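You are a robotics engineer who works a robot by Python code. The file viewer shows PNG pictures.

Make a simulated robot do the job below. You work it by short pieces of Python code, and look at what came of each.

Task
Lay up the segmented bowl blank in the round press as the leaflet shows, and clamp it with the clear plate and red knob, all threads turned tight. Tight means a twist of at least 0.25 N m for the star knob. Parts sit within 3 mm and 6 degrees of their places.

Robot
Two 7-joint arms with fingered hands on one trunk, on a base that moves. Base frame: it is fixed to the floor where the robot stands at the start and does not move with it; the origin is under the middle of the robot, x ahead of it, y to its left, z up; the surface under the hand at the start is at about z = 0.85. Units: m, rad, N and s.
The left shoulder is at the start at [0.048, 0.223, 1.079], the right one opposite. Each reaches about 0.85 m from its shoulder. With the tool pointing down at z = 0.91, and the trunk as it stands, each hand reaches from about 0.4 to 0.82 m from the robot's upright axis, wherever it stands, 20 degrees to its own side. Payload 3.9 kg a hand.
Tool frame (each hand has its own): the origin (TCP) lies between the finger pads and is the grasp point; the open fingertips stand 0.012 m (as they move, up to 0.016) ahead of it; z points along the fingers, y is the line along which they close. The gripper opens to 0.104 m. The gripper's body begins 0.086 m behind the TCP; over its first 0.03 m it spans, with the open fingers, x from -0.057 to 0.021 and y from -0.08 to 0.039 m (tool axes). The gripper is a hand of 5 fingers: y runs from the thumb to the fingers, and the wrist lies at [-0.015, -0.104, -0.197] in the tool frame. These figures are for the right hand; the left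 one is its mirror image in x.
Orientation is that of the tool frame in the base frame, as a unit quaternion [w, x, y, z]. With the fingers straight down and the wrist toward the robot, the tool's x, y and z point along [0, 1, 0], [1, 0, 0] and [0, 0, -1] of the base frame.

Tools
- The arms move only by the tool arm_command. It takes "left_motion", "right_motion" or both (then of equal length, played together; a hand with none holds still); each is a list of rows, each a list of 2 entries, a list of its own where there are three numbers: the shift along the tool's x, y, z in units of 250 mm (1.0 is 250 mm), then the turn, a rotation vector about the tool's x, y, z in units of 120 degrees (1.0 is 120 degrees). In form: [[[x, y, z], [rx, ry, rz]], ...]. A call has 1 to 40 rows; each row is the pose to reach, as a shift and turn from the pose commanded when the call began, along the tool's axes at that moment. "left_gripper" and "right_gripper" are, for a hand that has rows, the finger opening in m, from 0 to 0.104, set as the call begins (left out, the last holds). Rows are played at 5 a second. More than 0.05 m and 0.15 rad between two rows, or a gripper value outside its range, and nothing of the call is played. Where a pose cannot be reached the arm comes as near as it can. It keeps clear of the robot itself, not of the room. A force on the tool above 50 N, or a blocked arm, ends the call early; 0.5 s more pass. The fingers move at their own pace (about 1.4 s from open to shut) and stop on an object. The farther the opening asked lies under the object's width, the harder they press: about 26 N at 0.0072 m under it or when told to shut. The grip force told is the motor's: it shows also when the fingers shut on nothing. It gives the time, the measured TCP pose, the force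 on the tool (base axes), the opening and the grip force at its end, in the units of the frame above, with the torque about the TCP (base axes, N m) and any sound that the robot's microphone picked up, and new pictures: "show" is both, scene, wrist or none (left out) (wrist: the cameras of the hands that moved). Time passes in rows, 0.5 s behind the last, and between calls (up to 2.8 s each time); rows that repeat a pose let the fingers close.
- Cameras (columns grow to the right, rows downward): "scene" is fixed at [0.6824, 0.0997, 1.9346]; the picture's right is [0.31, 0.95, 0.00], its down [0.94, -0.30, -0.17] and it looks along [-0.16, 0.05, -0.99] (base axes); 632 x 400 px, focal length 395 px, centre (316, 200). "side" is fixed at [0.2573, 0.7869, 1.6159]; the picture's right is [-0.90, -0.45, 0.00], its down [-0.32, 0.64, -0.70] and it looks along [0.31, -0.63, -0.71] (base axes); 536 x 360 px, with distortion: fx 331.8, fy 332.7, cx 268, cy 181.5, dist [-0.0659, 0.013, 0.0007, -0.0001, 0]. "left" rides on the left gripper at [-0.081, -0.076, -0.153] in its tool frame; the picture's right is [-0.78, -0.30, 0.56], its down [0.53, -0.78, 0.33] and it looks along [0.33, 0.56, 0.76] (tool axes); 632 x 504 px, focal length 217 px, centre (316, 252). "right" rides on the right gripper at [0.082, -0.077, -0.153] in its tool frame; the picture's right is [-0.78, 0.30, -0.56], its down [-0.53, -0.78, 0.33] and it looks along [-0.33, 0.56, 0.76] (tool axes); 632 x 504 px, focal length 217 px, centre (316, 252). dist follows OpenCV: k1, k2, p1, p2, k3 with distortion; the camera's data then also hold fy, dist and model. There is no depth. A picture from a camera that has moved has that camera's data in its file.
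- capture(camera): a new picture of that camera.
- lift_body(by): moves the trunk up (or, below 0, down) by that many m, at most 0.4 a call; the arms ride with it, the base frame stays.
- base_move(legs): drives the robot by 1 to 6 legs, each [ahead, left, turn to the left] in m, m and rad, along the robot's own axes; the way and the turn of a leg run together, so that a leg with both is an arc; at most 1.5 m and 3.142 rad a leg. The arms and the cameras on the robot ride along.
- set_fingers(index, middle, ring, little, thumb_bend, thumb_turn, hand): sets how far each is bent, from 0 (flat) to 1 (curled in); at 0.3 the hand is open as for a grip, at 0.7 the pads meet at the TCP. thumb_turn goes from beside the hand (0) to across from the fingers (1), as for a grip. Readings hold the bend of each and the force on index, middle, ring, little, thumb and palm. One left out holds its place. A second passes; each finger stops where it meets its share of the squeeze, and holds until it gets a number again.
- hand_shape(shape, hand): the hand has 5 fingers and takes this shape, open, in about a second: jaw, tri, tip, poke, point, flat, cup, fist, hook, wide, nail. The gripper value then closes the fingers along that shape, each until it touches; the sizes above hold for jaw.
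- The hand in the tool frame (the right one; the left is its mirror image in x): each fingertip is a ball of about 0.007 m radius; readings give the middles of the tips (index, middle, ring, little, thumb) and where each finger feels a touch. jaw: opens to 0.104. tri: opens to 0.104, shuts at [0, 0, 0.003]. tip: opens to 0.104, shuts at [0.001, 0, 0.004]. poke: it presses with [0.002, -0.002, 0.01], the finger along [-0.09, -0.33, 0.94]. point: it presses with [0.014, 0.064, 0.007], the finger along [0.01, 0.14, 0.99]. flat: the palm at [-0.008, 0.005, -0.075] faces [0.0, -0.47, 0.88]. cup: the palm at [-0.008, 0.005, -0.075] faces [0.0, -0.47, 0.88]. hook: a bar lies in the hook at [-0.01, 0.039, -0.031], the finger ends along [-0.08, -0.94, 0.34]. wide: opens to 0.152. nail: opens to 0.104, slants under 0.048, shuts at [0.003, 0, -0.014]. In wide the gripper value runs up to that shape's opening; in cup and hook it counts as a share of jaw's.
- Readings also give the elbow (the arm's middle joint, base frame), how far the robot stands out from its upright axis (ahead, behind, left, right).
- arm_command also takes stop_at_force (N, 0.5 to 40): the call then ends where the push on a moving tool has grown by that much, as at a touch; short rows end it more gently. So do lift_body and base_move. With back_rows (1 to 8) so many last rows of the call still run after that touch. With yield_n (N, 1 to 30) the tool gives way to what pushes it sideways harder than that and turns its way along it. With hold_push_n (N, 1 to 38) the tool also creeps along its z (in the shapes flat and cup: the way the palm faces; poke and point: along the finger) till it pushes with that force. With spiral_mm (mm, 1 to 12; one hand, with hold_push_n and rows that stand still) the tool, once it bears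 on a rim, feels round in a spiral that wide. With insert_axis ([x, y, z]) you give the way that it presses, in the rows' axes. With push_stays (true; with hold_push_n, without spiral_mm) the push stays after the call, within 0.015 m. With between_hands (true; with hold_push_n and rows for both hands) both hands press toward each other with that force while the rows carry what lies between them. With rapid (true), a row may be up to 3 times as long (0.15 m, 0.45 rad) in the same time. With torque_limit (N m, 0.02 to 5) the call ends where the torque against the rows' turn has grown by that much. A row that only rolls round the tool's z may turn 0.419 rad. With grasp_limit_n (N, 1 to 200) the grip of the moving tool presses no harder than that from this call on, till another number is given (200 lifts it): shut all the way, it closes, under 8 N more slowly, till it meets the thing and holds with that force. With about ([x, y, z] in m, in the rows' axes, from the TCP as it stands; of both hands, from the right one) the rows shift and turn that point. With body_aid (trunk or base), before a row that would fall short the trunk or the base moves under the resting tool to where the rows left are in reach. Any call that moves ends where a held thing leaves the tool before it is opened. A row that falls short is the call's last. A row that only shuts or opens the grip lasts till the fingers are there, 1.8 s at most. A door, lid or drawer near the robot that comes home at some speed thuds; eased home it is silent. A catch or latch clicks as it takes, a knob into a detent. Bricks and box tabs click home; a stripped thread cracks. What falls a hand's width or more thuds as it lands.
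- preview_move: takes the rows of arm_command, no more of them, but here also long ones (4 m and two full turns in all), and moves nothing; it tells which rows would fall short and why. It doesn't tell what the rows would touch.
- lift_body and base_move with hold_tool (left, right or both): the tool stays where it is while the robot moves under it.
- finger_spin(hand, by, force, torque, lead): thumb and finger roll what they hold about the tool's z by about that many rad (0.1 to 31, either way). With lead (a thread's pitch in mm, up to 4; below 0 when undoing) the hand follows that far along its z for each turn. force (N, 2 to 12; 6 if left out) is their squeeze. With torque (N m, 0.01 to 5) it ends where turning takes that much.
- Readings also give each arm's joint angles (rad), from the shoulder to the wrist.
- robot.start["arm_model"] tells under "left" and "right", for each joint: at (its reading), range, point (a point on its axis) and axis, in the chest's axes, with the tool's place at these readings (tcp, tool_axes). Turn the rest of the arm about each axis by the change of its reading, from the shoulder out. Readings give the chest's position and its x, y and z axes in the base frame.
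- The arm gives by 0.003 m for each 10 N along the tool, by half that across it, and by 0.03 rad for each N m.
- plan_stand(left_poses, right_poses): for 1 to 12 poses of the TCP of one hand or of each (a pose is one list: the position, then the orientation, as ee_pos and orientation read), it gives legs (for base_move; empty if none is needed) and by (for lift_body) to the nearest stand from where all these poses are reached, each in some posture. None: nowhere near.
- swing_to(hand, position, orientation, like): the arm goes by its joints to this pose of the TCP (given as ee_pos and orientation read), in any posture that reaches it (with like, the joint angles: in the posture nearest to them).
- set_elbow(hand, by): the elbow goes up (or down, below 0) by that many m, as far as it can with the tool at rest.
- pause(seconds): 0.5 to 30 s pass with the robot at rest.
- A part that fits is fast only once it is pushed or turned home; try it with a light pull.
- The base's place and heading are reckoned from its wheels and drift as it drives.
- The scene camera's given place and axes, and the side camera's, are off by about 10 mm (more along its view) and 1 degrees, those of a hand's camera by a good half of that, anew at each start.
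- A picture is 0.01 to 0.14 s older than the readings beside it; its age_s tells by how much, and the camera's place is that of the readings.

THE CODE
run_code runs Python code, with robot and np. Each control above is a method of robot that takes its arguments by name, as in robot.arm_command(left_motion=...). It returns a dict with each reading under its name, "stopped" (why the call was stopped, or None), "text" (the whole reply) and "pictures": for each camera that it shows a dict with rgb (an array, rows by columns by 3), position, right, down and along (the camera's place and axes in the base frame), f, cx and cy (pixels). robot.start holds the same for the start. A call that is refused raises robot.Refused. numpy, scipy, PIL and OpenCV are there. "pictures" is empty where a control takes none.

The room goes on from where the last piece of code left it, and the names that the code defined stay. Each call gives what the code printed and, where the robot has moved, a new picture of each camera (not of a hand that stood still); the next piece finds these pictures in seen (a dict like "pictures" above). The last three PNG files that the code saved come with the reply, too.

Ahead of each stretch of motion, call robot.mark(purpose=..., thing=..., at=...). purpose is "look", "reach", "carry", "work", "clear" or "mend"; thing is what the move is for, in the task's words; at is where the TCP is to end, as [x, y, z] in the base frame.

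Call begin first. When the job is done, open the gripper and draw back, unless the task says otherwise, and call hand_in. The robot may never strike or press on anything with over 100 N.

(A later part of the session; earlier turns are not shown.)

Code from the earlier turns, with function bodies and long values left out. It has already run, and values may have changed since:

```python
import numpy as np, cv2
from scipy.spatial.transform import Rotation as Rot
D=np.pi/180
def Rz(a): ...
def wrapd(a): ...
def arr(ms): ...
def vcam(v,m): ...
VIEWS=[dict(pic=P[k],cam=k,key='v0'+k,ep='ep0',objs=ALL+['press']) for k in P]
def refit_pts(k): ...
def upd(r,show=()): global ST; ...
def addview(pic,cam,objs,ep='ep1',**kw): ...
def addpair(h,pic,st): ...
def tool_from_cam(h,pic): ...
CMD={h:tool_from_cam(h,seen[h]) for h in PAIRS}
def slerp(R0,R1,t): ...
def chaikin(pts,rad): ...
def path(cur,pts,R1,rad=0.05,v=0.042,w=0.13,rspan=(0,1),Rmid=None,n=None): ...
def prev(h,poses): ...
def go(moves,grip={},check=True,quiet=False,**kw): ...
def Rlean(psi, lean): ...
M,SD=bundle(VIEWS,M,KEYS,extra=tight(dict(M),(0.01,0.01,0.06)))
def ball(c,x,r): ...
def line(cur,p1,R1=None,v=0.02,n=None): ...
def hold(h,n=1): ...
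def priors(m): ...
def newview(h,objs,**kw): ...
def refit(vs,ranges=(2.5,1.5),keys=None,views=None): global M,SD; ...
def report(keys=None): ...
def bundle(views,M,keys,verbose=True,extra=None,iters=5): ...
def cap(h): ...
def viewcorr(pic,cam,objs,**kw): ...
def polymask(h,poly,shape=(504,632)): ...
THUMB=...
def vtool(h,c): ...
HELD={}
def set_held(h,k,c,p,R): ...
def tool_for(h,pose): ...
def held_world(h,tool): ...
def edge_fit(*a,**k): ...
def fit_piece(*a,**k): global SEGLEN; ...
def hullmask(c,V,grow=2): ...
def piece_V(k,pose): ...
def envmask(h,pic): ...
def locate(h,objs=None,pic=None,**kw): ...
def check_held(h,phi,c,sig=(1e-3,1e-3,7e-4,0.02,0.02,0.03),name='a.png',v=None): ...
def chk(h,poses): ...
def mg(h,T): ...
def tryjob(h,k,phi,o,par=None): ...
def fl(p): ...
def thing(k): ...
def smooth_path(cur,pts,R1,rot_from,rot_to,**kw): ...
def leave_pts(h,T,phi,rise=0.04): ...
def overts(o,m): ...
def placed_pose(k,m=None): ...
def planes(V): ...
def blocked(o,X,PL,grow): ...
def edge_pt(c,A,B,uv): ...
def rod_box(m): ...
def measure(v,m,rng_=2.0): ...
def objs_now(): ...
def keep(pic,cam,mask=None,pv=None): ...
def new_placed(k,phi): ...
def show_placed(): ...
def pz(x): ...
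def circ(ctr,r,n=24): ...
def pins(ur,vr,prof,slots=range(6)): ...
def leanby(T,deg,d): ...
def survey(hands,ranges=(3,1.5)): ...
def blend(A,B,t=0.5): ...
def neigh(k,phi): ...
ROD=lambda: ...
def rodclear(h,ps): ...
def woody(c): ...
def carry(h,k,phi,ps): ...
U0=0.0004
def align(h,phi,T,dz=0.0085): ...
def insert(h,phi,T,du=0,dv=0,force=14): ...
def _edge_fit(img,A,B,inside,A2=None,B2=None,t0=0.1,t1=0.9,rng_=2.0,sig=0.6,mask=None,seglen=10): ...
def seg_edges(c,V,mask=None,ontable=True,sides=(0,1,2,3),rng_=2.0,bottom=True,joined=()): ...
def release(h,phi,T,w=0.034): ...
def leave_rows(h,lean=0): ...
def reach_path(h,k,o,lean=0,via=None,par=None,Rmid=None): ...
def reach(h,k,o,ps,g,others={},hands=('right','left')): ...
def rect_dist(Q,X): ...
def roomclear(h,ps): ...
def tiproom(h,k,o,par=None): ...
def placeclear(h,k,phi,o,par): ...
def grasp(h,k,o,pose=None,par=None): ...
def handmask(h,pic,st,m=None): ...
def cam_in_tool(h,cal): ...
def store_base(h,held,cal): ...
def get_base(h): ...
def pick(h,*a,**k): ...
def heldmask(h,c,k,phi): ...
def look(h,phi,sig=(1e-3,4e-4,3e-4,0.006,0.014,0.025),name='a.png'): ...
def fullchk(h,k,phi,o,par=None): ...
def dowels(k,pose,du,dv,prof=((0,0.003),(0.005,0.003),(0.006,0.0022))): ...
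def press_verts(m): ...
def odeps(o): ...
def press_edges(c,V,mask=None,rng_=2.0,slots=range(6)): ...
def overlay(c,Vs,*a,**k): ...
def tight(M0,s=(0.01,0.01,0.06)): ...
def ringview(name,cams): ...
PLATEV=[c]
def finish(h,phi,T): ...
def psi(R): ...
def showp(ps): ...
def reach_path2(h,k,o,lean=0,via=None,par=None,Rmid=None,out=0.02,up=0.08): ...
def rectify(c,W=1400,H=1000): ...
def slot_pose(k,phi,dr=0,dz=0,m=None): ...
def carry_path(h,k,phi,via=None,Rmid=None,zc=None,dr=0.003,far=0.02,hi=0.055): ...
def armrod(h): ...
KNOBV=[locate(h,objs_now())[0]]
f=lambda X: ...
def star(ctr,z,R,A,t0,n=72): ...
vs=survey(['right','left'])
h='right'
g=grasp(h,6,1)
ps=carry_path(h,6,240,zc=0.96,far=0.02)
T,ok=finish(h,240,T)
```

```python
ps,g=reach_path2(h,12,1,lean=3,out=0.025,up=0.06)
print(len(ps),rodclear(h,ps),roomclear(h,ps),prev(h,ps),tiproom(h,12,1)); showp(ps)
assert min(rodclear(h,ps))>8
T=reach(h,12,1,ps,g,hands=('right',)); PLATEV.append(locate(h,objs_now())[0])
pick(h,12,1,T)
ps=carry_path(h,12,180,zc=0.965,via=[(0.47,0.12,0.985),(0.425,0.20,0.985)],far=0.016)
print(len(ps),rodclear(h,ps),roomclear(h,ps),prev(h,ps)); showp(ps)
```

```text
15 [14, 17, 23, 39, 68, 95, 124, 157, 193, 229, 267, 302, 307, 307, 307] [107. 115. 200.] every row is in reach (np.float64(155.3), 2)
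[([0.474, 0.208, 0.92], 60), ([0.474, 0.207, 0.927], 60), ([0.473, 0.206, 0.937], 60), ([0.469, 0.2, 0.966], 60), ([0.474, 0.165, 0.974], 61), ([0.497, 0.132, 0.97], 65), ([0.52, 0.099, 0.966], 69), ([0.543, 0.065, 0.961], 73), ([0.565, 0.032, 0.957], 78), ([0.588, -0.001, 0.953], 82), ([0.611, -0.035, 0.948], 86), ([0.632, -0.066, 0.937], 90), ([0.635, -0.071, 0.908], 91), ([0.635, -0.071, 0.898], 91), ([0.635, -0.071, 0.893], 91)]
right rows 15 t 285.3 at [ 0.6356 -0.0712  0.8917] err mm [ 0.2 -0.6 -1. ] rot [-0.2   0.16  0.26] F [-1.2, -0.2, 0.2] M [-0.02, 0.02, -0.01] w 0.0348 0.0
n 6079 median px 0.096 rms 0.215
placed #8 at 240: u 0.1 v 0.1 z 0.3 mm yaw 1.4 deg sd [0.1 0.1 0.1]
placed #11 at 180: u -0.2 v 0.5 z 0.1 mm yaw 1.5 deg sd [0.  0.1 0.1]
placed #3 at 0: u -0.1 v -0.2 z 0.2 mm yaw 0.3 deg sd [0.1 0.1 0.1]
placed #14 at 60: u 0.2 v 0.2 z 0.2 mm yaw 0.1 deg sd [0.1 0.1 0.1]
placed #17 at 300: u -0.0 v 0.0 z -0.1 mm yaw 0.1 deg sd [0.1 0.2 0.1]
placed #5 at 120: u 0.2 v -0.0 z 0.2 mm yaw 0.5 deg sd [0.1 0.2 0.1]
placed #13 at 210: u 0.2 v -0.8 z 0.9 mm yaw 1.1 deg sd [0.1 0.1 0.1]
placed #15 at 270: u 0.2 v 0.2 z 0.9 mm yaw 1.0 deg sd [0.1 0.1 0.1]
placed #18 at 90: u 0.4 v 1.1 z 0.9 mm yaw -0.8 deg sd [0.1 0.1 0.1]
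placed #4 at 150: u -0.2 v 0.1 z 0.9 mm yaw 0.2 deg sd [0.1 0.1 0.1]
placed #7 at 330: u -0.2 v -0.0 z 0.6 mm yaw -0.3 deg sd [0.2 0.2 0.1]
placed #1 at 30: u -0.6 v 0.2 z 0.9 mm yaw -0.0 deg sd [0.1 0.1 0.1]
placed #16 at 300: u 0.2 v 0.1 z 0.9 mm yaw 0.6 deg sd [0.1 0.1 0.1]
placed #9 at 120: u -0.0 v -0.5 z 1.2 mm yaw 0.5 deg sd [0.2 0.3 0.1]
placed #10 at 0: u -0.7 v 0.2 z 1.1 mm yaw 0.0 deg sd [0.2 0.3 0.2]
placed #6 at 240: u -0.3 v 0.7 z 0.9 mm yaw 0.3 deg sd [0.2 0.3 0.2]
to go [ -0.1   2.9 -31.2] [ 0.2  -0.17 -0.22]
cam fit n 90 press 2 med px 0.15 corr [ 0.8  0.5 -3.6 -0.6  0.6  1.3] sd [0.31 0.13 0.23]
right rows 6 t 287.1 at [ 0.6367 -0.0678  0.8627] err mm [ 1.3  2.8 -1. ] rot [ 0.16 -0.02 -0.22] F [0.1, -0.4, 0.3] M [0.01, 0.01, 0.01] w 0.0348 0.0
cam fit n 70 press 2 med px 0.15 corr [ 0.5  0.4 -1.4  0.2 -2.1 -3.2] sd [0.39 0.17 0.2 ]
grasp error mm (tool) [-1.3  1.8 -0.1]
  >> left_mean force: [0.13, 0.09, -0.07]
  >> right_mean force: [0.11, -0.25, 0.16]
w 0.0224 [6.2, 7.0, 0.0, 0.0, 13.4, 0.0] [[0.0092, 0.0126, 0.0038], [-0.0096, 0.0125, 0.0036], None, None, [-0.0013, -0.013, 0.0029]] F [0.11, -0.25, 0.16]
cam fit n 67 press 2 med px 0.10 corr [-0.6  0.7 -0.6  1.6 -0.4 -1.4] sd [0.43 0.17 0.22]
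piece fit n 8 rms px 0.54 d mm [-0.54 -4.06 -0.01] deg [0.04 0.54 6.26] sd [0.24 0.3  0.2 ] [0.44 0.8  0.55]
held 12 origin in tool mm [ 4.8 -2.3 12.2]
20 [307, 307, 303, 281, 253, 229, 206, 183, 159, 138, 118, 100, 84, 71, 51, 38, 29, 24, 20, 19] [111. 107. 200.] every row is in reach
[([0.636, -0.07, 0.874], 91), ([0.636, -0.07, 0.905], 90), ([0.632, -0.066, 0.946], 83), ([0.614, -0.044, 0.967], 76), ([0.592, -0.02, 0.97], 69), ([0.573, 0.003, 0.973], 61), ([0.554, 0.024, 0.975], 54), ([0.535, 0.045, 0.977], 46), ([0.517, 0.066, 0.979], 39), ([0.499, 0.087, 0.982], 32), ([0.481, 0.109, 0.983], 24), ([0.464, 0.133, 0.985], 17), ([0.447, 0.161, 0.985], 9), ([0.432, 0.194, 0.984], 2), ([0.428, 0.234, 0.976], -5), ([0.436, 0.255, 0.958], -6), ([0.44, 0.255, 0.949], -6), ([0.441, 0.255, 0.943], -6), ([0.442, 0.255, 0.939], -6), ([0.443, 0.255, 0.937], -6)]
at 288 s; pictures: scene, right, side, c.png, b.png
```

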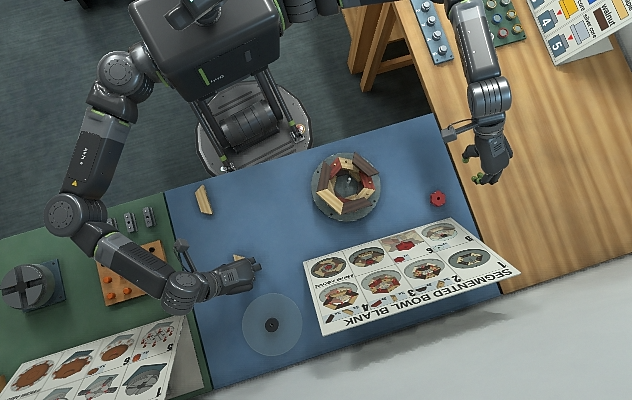

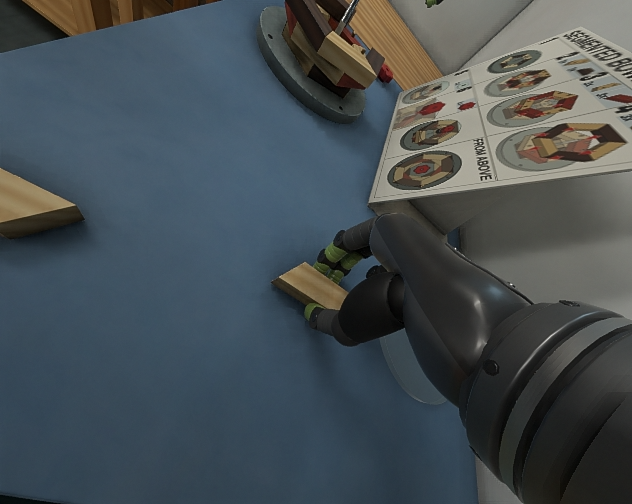

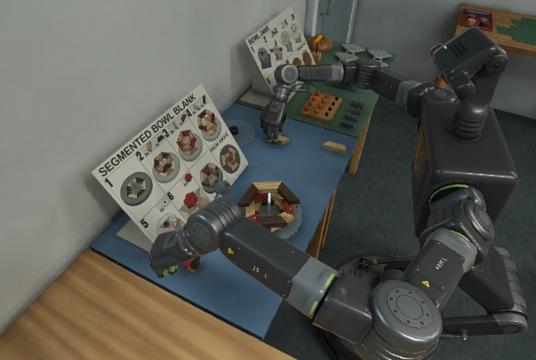

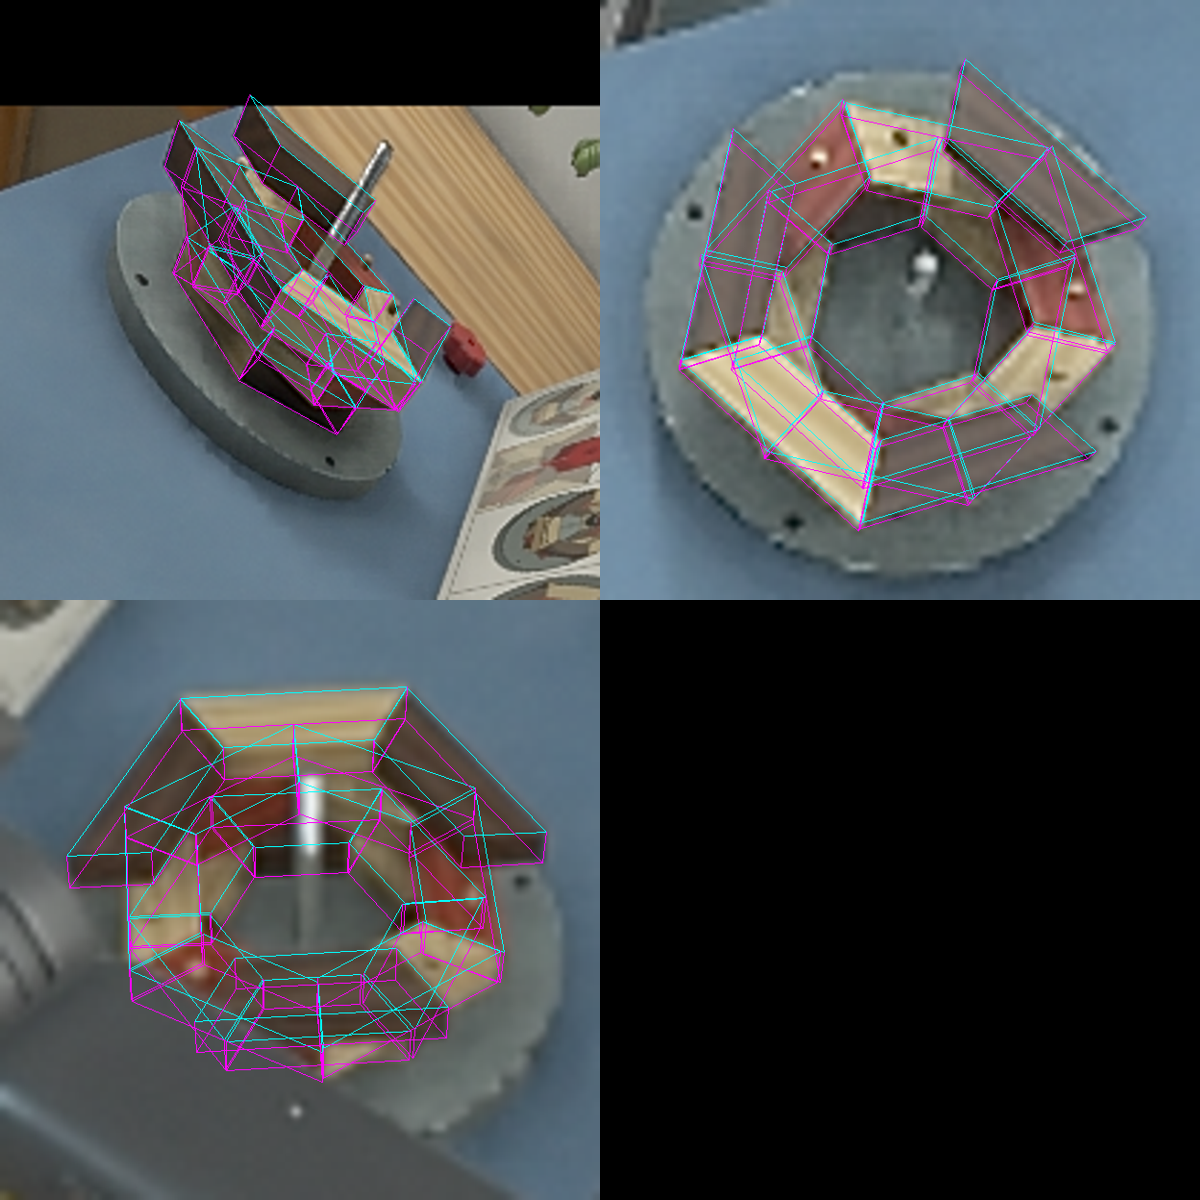

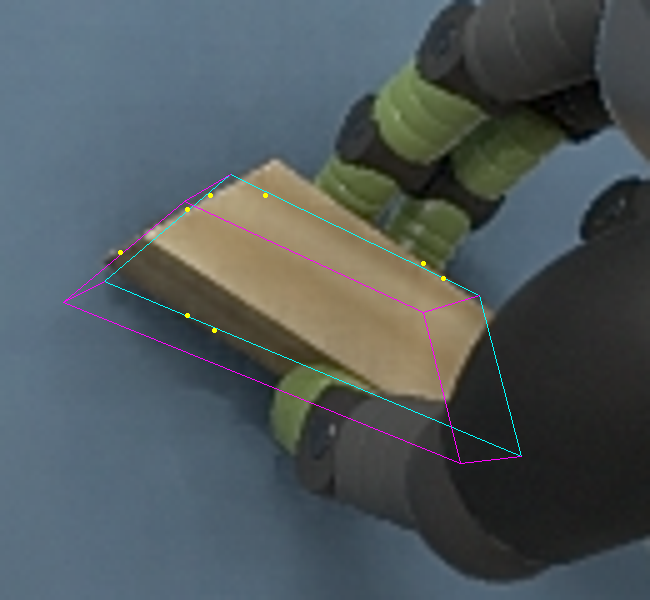

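```python
c,v=locate(h,objs_now()); T=vtool(h,c)
a=np.arctan2(T[1][1,1],T[1][0,1])+np.pi
for dx in (-0.004,-0.002,0,0.002):
    p0=T[0]+T[1]@[dx,0,0]; p0[2]=M['zt'][0]
    p,R,x,E,V=fit_piece(h,c,12,p0,Rz(a),[2e-3,1.5e-3,2e-4,0.008,0.015,0.06],polymask(h,THUMB),ranges=(3.5,1.5,1.0))
    print(dx,(T[1].T@(p-T[0])*1e3).round(1),len(E[2]))
```

```text
cam fit n 66 press 2 med px 0.09 corr [-0.5  0.7 -0.6  1.5 -0.6 -1.6] sd [0.44 0.17 0.23]
piece fit n 18 rms px 0.09 d mm [-0.24  0.07  0.  ] deg [-0.05  0.01 -2.9 ] sd [0.16 0.58 0.2 ] [0.45 0.52 0.4 ]
-0.004 [-4.1  0.2 12.3] 18
piece fit n 24 rms px 0.07 d mm [-0.45 -2.16 -0.01] deg [-0.03 -0.01 -2.92] sd [0.14 0.19 0.2 ] [0.43 0.48 0.33]
-0.002 [ 0.2  0.4 12.3] 24
piece fit n 24 rms px 0.07 d mm [-0.45 -0.18  0.  ] deg [-0.08 -0.01 -2.89] sd [0.14 0.19 0.2 ] [0.43 0.48 0.33]
0 [ 0.2  0.4 12.3] 24
piece fit n 24 rms px 0.07 d mm [-0.44  1.78  0.01] deg [-0.13 -0.03 -2.85] sd [0.14 0.19 0.2 ] [0.43 0.48 0.33]
0.002 [ 0.2  0.4 12.2] 24
at 288 s; pictures: none, as the robot has not moved
```

```python
set_held(h,12,c,p,R); store_base(h,HELD[h],M[h]); overlay(c,[V],(250,230,380,350),5,'b.png',E[2])
ps=carry_path(h,12,180,zc=0.965,via=[(0.47,0.12,0.985),(0.428,0.20,0.985)],far=0.016)
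print(len(ps),rodclear(h,ps),roomclear(h,ps),prev(h,ps)); assert min(rodclear(h,ps))>12
T,e=carry(h,12,180,ps)
```

```text
held 12 origin in tool mm [ 0.2  0.4 12.2]
19 [307, 307, 303, 277, 247, 220, 195, 171, 146, 124, 103, 84, 66, 50, 40, 31, 26, 22, 21] [111. 107. 200.] every row is in reach
right rows 19 t 292.6 at [0.4427 0.2622 0.9357] err mm [ 2.   2.2 -1.2] rot [ 0.05 -0.36  0.02] F [-0.1, 0.3, -0.5] M [0.0, 0.01, -0.05] w 0.0201 16.0
cam fit n 39 press 2 med px 0.15 corr [-0.   0.9 -1.3 -2.3 -0.9 -1.9] sd [0.46 0.58 0.34]
piece fit n 21 rms px 0.21 d mm [-0.11  0.19  0.04] deg [-0.09  0.26  1.02] sd [0.2  0.15 0.28] [0.32 0.49 0.37]
piece vs slot (u,v,z) mm [ 2.59 -1.8  20.34] [-0.06  0.45  1.07]
held 12 origin in tool mm [ 0.1  0.6 12.2]
at 293 s; pictures: scene, right, side, b.png, a.png
```

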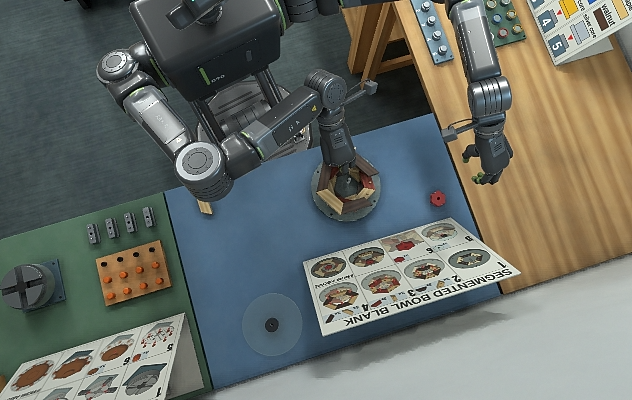

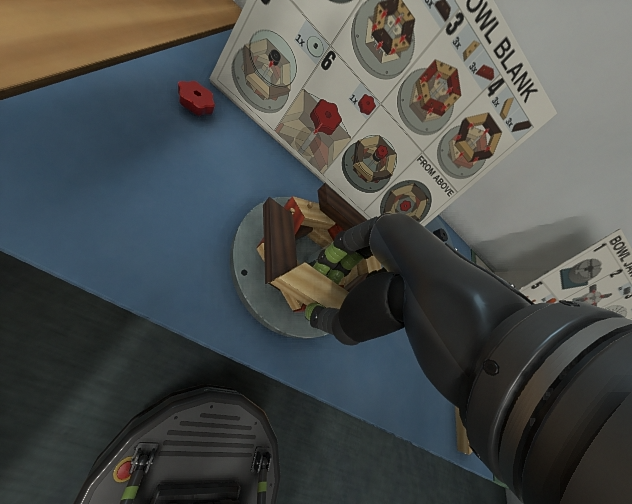

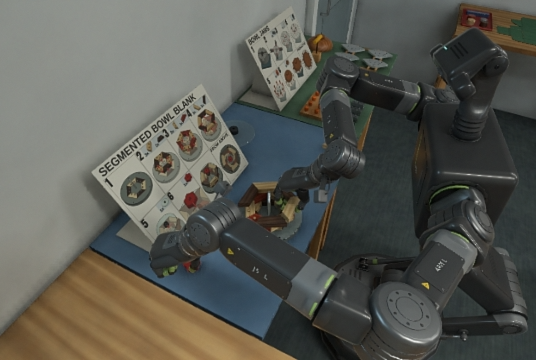

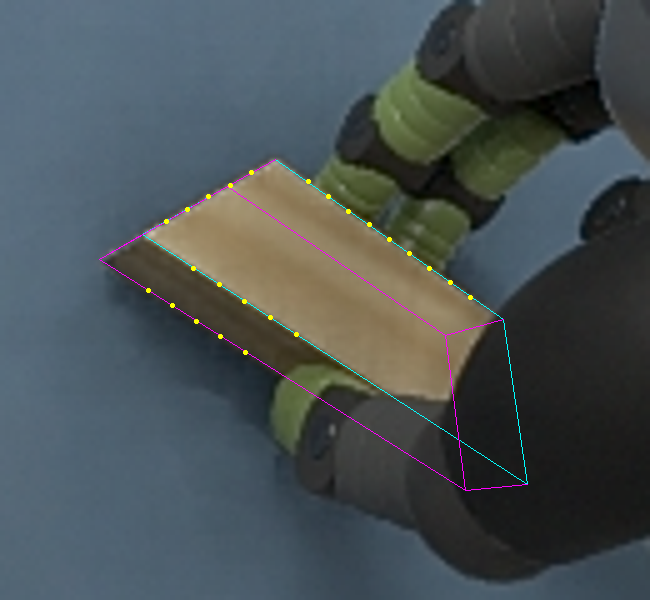

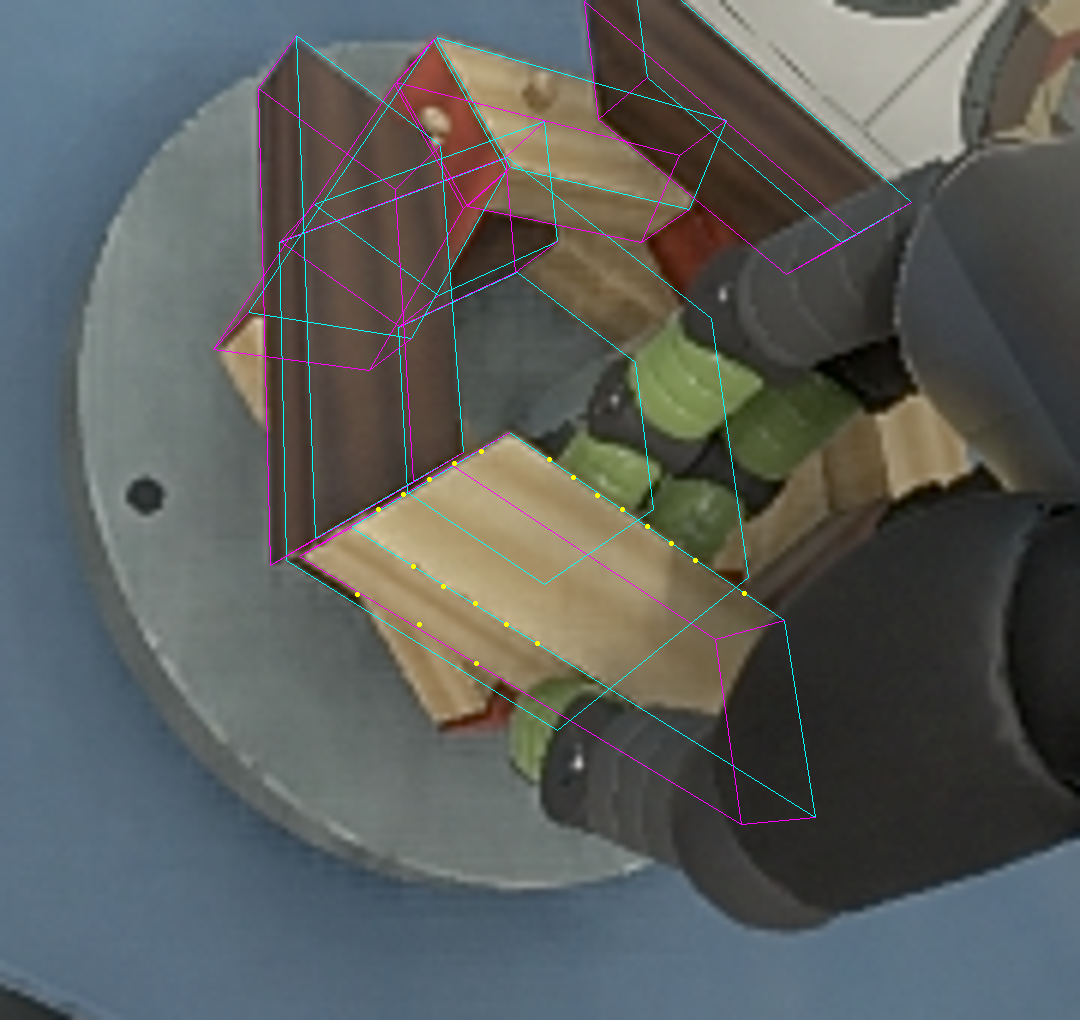

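```python
def align(h,phi,T,dz=0.0085):
    k=HELD[h][0]; CMD[h]=blend(CMD[h],T,0.7)
    pA,RA=tool_for(h,slot_pose(k,phi,U0,dz)); z0=CMD[h][0][2]-pA[2]+dz
    pts=[tool_for(h,slot_pose(k,phi,0.0035,max(z0-0.002,0.0205)))[0],tool_for(h,slot_pose(k,phi,0.002,dz+0.003))[0],pA] if neigh(k,phi) else [pA]
    ps=path(CMD[h],pts,RA,v=0.004,rad=0.001,rspan=(0,0.25))
    r=go({h:ps},stop_at_force=4); print(r[h+'_finger forces'],r.get(h+'_touch'))
    return look(h,phi)+(r,)
def finish(h,phi,T):
    T,e,r=align(h,phi,T)
    if r['stopped'] or abs(e[0]-U0)>0.0012 or abs(e[1])>0.0012: print('check first',e,r['stopped']); return T,False
    T,e,r=insert(h,phi,T)
    if abs(e[2])<0.0016: return release(h,phi,T),True
    return T,False
T,ok=finish(h,180,T)
```

```text
right rows 6 t 294.1 at [0.4429 0.2608 0.9235] err mm [-0.2  0.7 -0.9] rot [0.06 0.05 0.15] F [-0.4, 0.4, 0.3] M [0.02, 0.03, -0.01] w 0.0201 15.9
[6.3, 8.7, 0.1, 0.0, 15.3, 0.1] [[0.008, 0.0133, 0.0033], [-0.008, 0.0131, 0.0038], None, None, [-0.0016, -0.0125, 0.0031]]
cam fit n 44 press 2 med px 0.12 corr [ 0.7 -0.5 -0.8 -0.3 -1.8 -1.2] sd [0.41 0.54 0.32]
piece fit n 22 rms px 0.20 d mm [-0.2   1.35  0.26] deg [ 0.02 -0.65  4.08] sd [0.18 0.17 0.28] [0.31 0.44 0.28]
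piece vs slot (u,v,z) mm [0.75 0.26 8.83] [-0.   -1.05  3.28]
held 12 origin in tool mm [-1.1  0.5 12. ]
right rows 7 t 295.7 at [0.4436 0.2598 0.9157] err mm [ 0.5 -1.5  1.3] rot [ 0.11 -0.54 -0.19] F [0.7, 0.3, 3.6] M [-0.03, -0.07, 0.04] w 0.0209 16.3
[6.8, 9.8, 0.0, 0.0, 15.9, 0.1] [[0.0075, 0.0129, 0.0022], [-0.0083, 0.0127, 0.0042], None, None, [-0.0005, -0.0131, 0.0035]] F slot [-0.6993 -0.3017  3.6   ]
cam fit n 41 press 2 med px 0.17 corr [ 0.1 -0.3 -0.2  1.7 -4.1 -3.8] sd [0.43 0.52 0.32]
piece fit n 24 rms px 0.16 d mm [-0.12  0.34  0.41] deg [0.33 0.02 2.41] sd [0.3  0.31 0.5 ] [0.82 0.5  0.44]
piece vs slot (u,v,z) mm [-0.56 -0.27  0.2 ] [ 0.12  1.08 -1.55]
held 12 origin in tool mm [-0.1  0.5 11.8]
open 0.0351 [0.0, 0.6, 0.1, 0.0, 0.0, 0.0] [None, [-0.0128, 0.0224, 0.012], None, None, None] F [0.0, 0.0, -0.5]
cam fit n 42 press 2 med px 0.22 corr [ 1.5 -0.3  0.2  1.9 -2.8 -4. ] sd [0.39 0.46 0.32]
piece fit n 24 rms px 0.10 d mm [-0.37 -0.21  0.21] deg [-0.39  0.62 -1.39] sd [0.33 0.36 0.53] [0.95 0.48 0.51]
tips in piece [[-23.4, -9.2, 6.4], [-25.5, 9.2, 6.4], [24.7, 1.6, 7.3]] dy 1.4
at 298 s; pictures: scene, right, side, a.png
```

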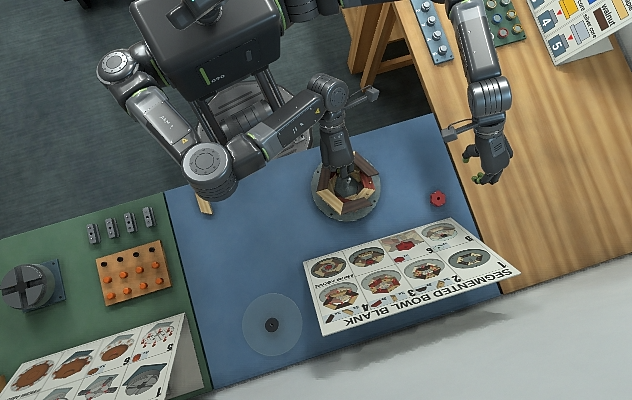

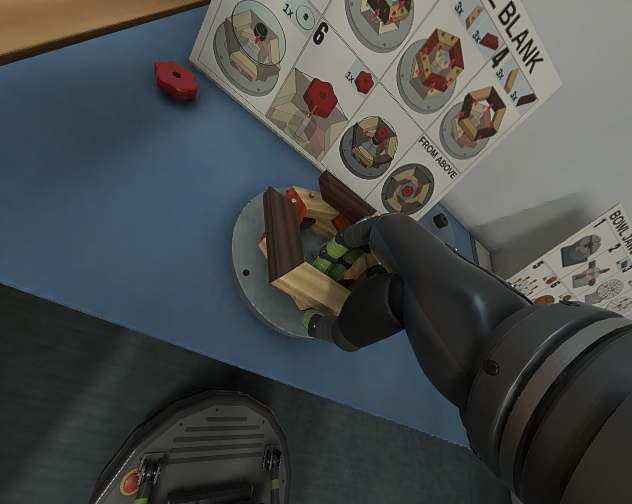

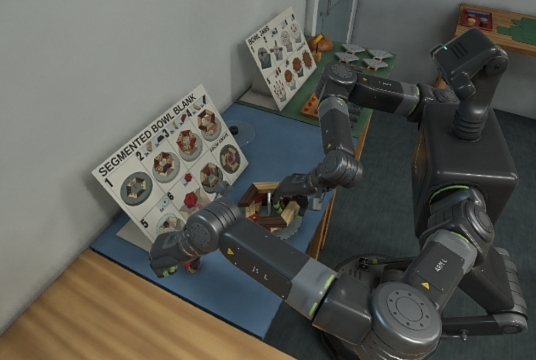

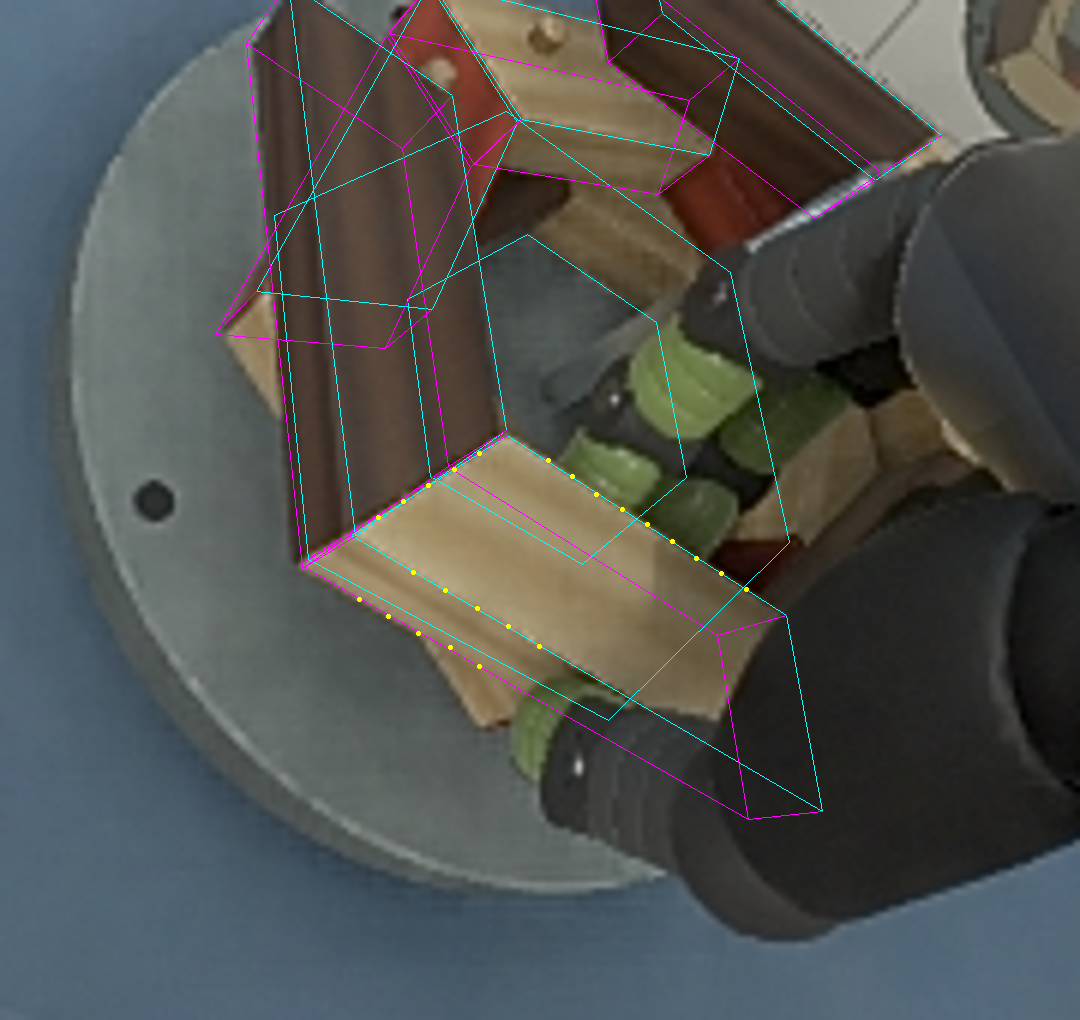

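```python
ps,g=reach_path2(h,2,0,lean=2,via=[(0.435,0.18,0.98)],out=0.008,up=0.062)
print(len(ps),rodclear(h,ps),roomclear(h,ps),prev(h,ps+[g]),tiproom(h,2,0)); showp(ps)
assert min(rodclear(h,ps))>8
T=reach(h,2,0,ps,g,hands=('right',))
c,v=locate(h,objs_now()); overlay(c,[overts(2,M)],(230,230,390,370),6,'a.png')
```

```text
20 [14, 16, 21, 37, 48, 69, 92, 115, 135, 155, 175, 197, 220, 245, 270, 298, 330, 336, 336, 336] [189. 252. 402.] every row is in reach (9000.0, None)
[([0.444, 0.261, 0.918], -1), ([0.444, 0.261, 0.925], -1), ([0.443, 0.261, 0.935], -1), ([0.438, 0.261, 0.966], -1), ([0.435, 0.228, 0.978], 2), ([0.435, 0.191, 0.979], 9), ([0.435, 0.16, 0.977], 16), ([0.434, 0.132, 0.974], 24), ([0.434, 0.106, 0.971], 31), ([0.433, 0.081, 0.968], 38), ([0.433, 0.056, 0.965], 46), ([0.433, 0.031, 0.962], 53), ([0.432, 0.006, 0.959], 60), ([0.432, -0.02, 0.956], 68), ([0.431, -0.048, 0.952], 75), ([0.431, -0.079, 0.949], 82), ([0.43, -0.113, 0.937], 90), ([0.43, -0.119, 0.908], 93), ([0.43, -0.119, 0.898], 93), ([0.43, -0.119, 0.893], 93)]
right rows 20 t 302.8 at [ 0.4291 -0.1218  0.8924] err mm [-1.  -2.8 -0.3] rot [-0.24 -0.16 -0.19] F [0.4, 0.0, 0.1] M [0.02, -0.01, 0.01] w 0.0365 0.0
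n 6198 median px 0.097 rms 0.217
placed #8 at 240: u 0.1 v 0.1 z 0.3 mm yaw 1.4 deg sd [0.1 0.1 0.1]
placed #11 at 180: u -0.2 v 0.5 z 0.1 mm yaw 1.5 deg sd [0.  0.1 0.1]
placed #3 at 0: u -0.1 v -0.2 z 0.2 mm yaw 0.3 deg sd [0.1 0.1 0.1]
placed #14 at 60: u 0.2 v 0.2 z 0.1 mm yaw 0.1 deg sd [0.1 0.1 0.1]
placed #17 at 300: u -0.0 v 0.0 z -0.1 mm yaw 0.1 deg sd [0.1 0.2 0.1]
placed #5 at 120: u 0.2 v -0.0 z 0.2 mm yaw 0.5 deg sd [0.1 0.2 0.1]
placed #13 at 210: u 0.2 v -0.8 z 0.9 mm yaw 1.1 deg sd [0.1 0.1 0.1]
placed #15 at 270: u 0.2 v 0.2 z 0.9 mm yaw 1.0 deg sd [0.1 0.1 0.1]
placed #18 at 90: u 0.3 v 1.0 z 0.9 mm yaw -0.9 deg sd [0.1 0.1 0.1]
placed #4 at 150: u -0.2 v 0.1 z 0.9 mm yaw 0.2 deg sd [0.1 0.1 0.1]
placed #7 at 330: u -0.2 v -0.0 z 0.6 mm yaw -0.3 deg sd [0.2 0.2 0.1]
placed #1 at 30: u -0.6 v 0.2 z 0.8 mm yaw 0.0 deg sd [0.1 0.1 0.1]
placed #16 at 300: u 0.1 v 0.1 z 0.9 mm yaw 0.6 deg sd [0.1 0.1 0.1]
placed #9 at 120: u 0.0 v -0.5 z 1.1 mm yaw 0.1 deg sd [0.2 0.3 0.1]
placed #10 at 0: u -0.7 v 0.1 z 1.1 mm yaw -0.1 deg sd [0.2 0.3 0.2]
placed #6 at 240: u -0.4 v 0.3 z 0.8 mm yaw 0.4 deg sd [0.2 0.3 0.1]
placed #12 at 180: u 0.6 v -1.2 z 1.0 mm yaw -2.5 deg sd [0.2 0.4 0.2]
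to go [  1.2   2.6 -28.9] [0.23 0.14 0.14]
cam fit n 55 press 0 med px 0.09 corr [ 0.1 -0.2 -0.1  0.7 -0.6 -0.4] sd [0.37 0.32 0.47]
at 303 s; pictures: scene, right, side, c.png, a.png
```

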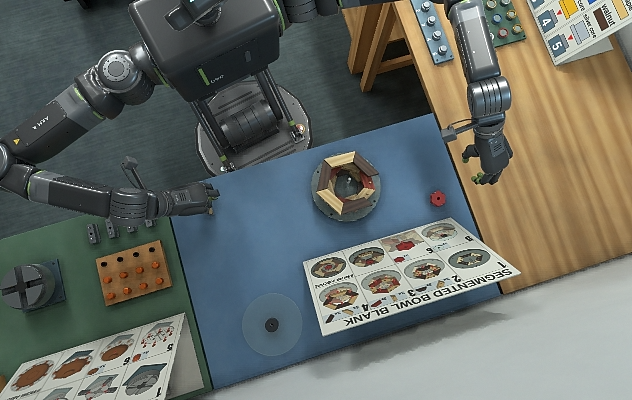

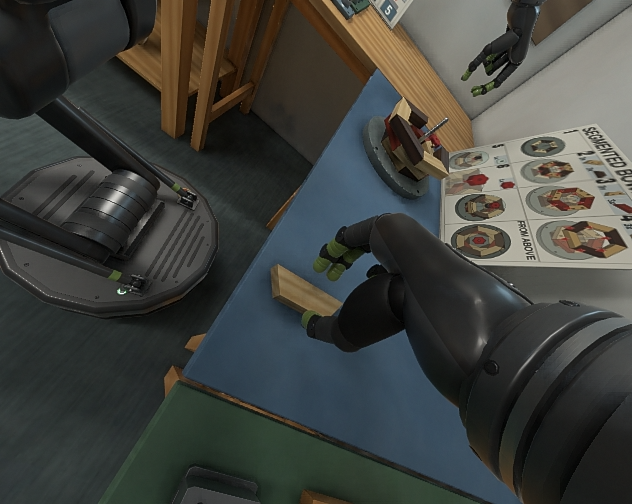

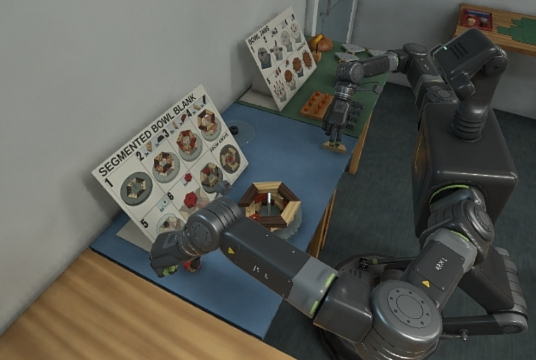

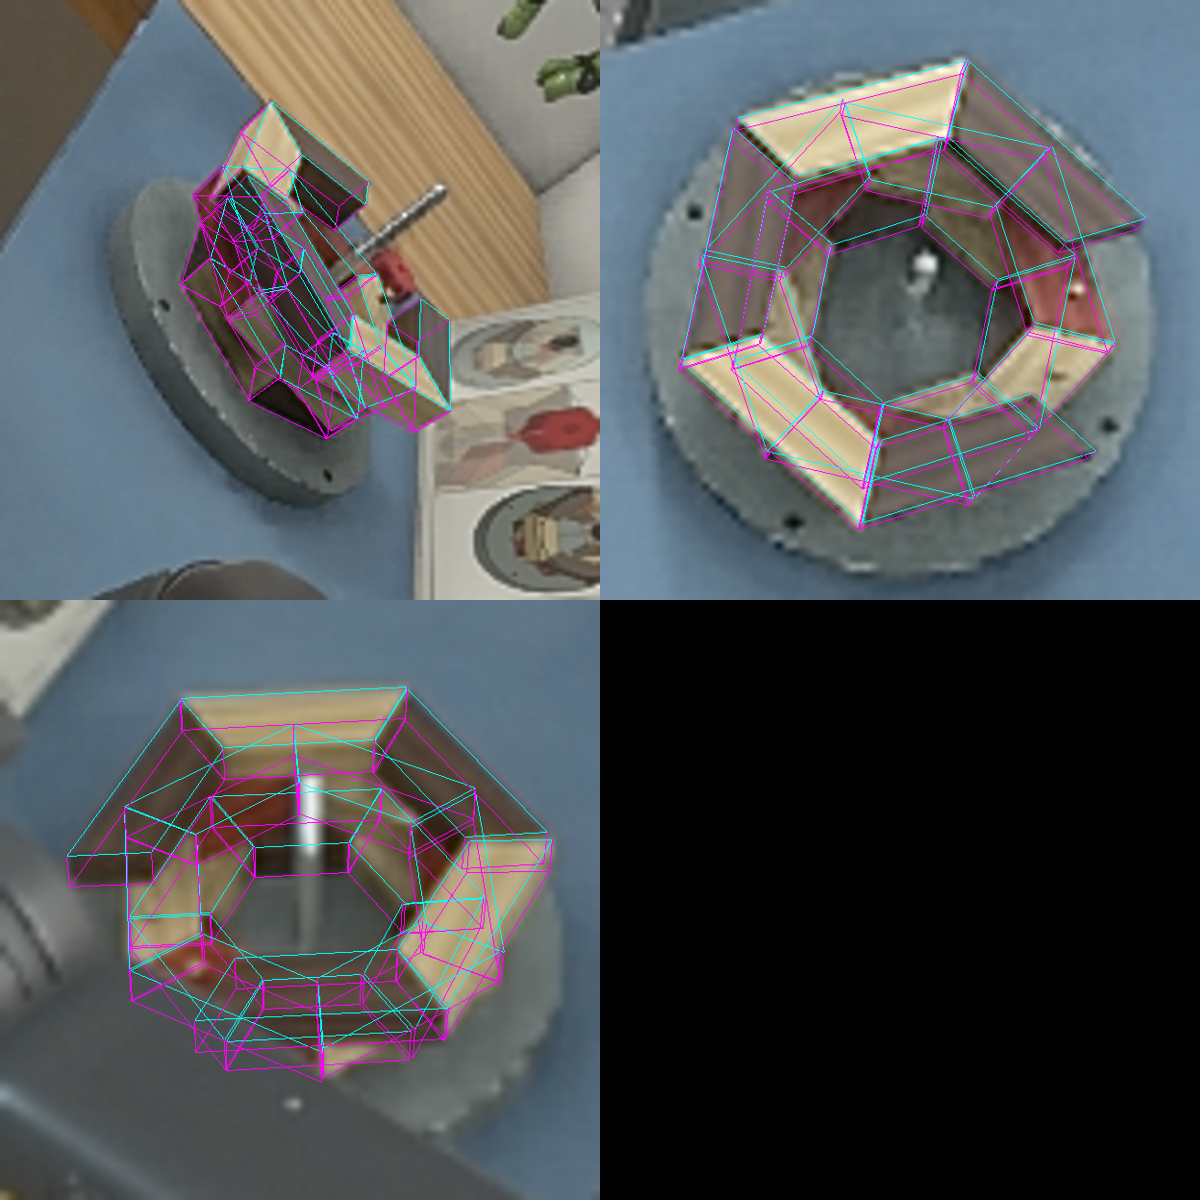

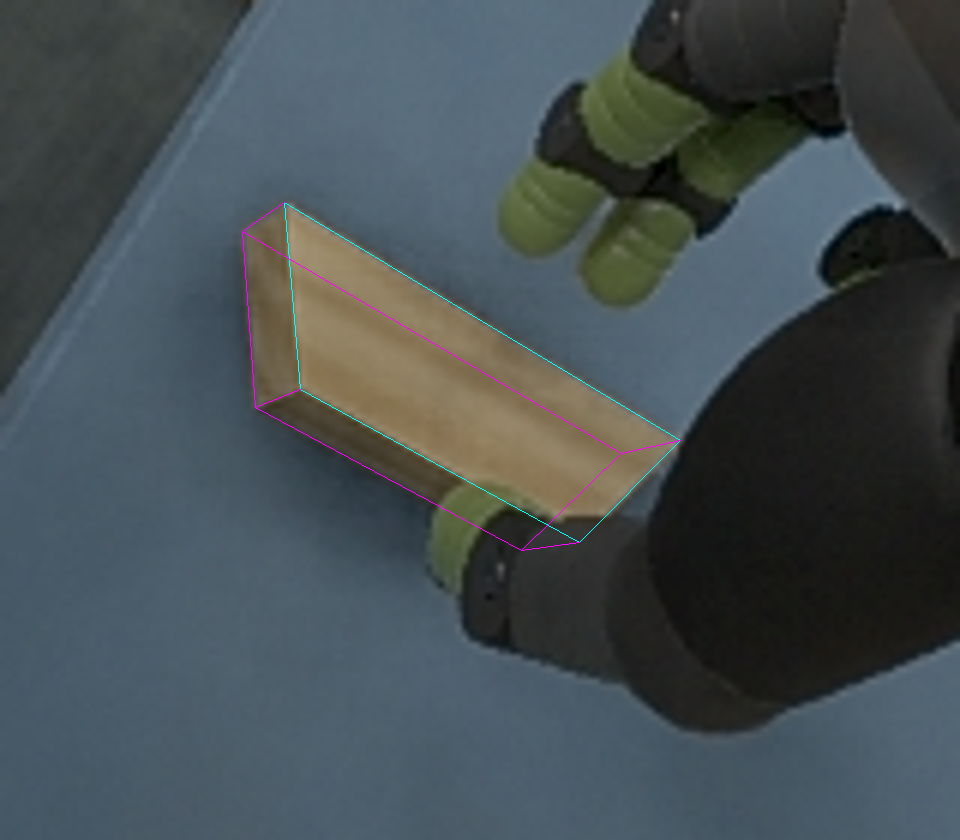

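```python
pick(h,2,0,T)
ps=carry_path(h,2,60,zc=0.965,via=[(0.515,0.19,1.005),(0.54,0.285,1.005)],far=0.012,hi=0.06)
print(len(ps),rodclear(h,ps),roomclear(h,ps),prev(h,ps)); showp(ps)
assert min(rodclear(h,ps))>15
T,e=carry(h,2,60,ps)
```

```text
right rows 6 t 304.6 at [ 0.4307 -0.1192  0.8641] err mm [ 0.6 -0.2  0.4] rot [-0.25 -0.21 -0.15] F [0.8, -0.4, 0.3] M [0.0, 0.01, 0.01] w 0.0365 0.1
cam fit n 54 press 0 med px 0.11 corr [-0.5  0.2 -0.4  0.6 -0.4  0.9] sd [0.3  0.29 0.45]
grasp error mm (tool) [-0.  -0.6 -0.2]
  >> left_mean force: [0.01, 0.31, -0.02]
  >> right_mean force: [0.08, 0.26, 0.28]
w 0.0219 [4.3, 6.0, 0.0, 0.1, 10.4, 0.0] [[0.008, 0.0121, 0.0047], [-0.0077, 0.0117, 0.0042], None, None, [0.0004, -0.0133, 0.0033]] F [0.08, 0.26, 0.28]
cam fit n 42 press 0 med px 0.12 corr [-0.1  0.3  0.2  1.1 -0.4 -0.1] sd [0.65 0.71 0.78]
piece fit n 27 rms px 0.09 d mm [-0.39 -0.49 -0.01] deg [-0.15 -0.02  0.13] sd [0.14 0.16 0.2 ] [0.37 0.48 0.31]
held 2 origin in tool mm [ 0.1 -1.  13.7]
19 [336, 336, 332, 303, 264, 226, 189, 154, 118, 82, 52, 32, 31, 37, 37, 30, 27, 25, 24] [105. 250. 306.] every row is in reach
[([0.43, -0.119, 0.874], 93), ([0.43, -0.119, 0.905], 93), ([0.432, -0.114, 0.946], 91), ([0.44, -0.083, 0.969], 88), ([0.451, -0.044, 0.975], 86), ([0.462, -0.004, 0.98], 83), ([0.473, 0.035, 0.985], 80), ([0.483, 0.075, 0.99], 76), ([0.494, 0.114, 0.995], 73), ([0.505, 0.154, 1.0], 70), ([0.516, 0.193, 1.004], 67), ([0.526, 0.233, 1.005], 64), ([0.536, 0.273, 1.003], 62), ([0.542, 0.31, 0.987], 60), ([0.542, 0.322, 0.96], 60), ([0.541, 0.32, 0.95], 60), ([0.54, 0.319, 0.945], 60), ([0.54, 0.318, 0.94], 60), ([0.539, 0.317, 0.938], 60)]
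right rows 19 t 310.0 at [0.5395 0.3176 0.9383] err mm [0.1 0.5 0. ] rot [ 0.05  0.05 -0.06] F [0.0, 0.3, 0.2] M [0.0, -0.01, 0.0] w 0.0193 16.4
cam fit n 126 press 2 med px 0.36 corr [ 1.8 -0.7 -0.6 -0.3 -2.9 -2. ] sd [0.26 0.21 0.17]
piece fit n 27 rms px 0.15 d mm [0.46 0.16 0.02] deg [ 0.01  0.55 -1.21] sd [0.18 0.15 0.28] [0.3  0.46 0.31]
piece vs slot (u,v,z) mm [ 4.33 -0.12 22.36] [ 0.14  0.67 -1.13]
held 2 origin in tool mm [ 0.3 -0.6 13.7]
at 310 s; pictures: scene, right, side, b.png, a.png
```

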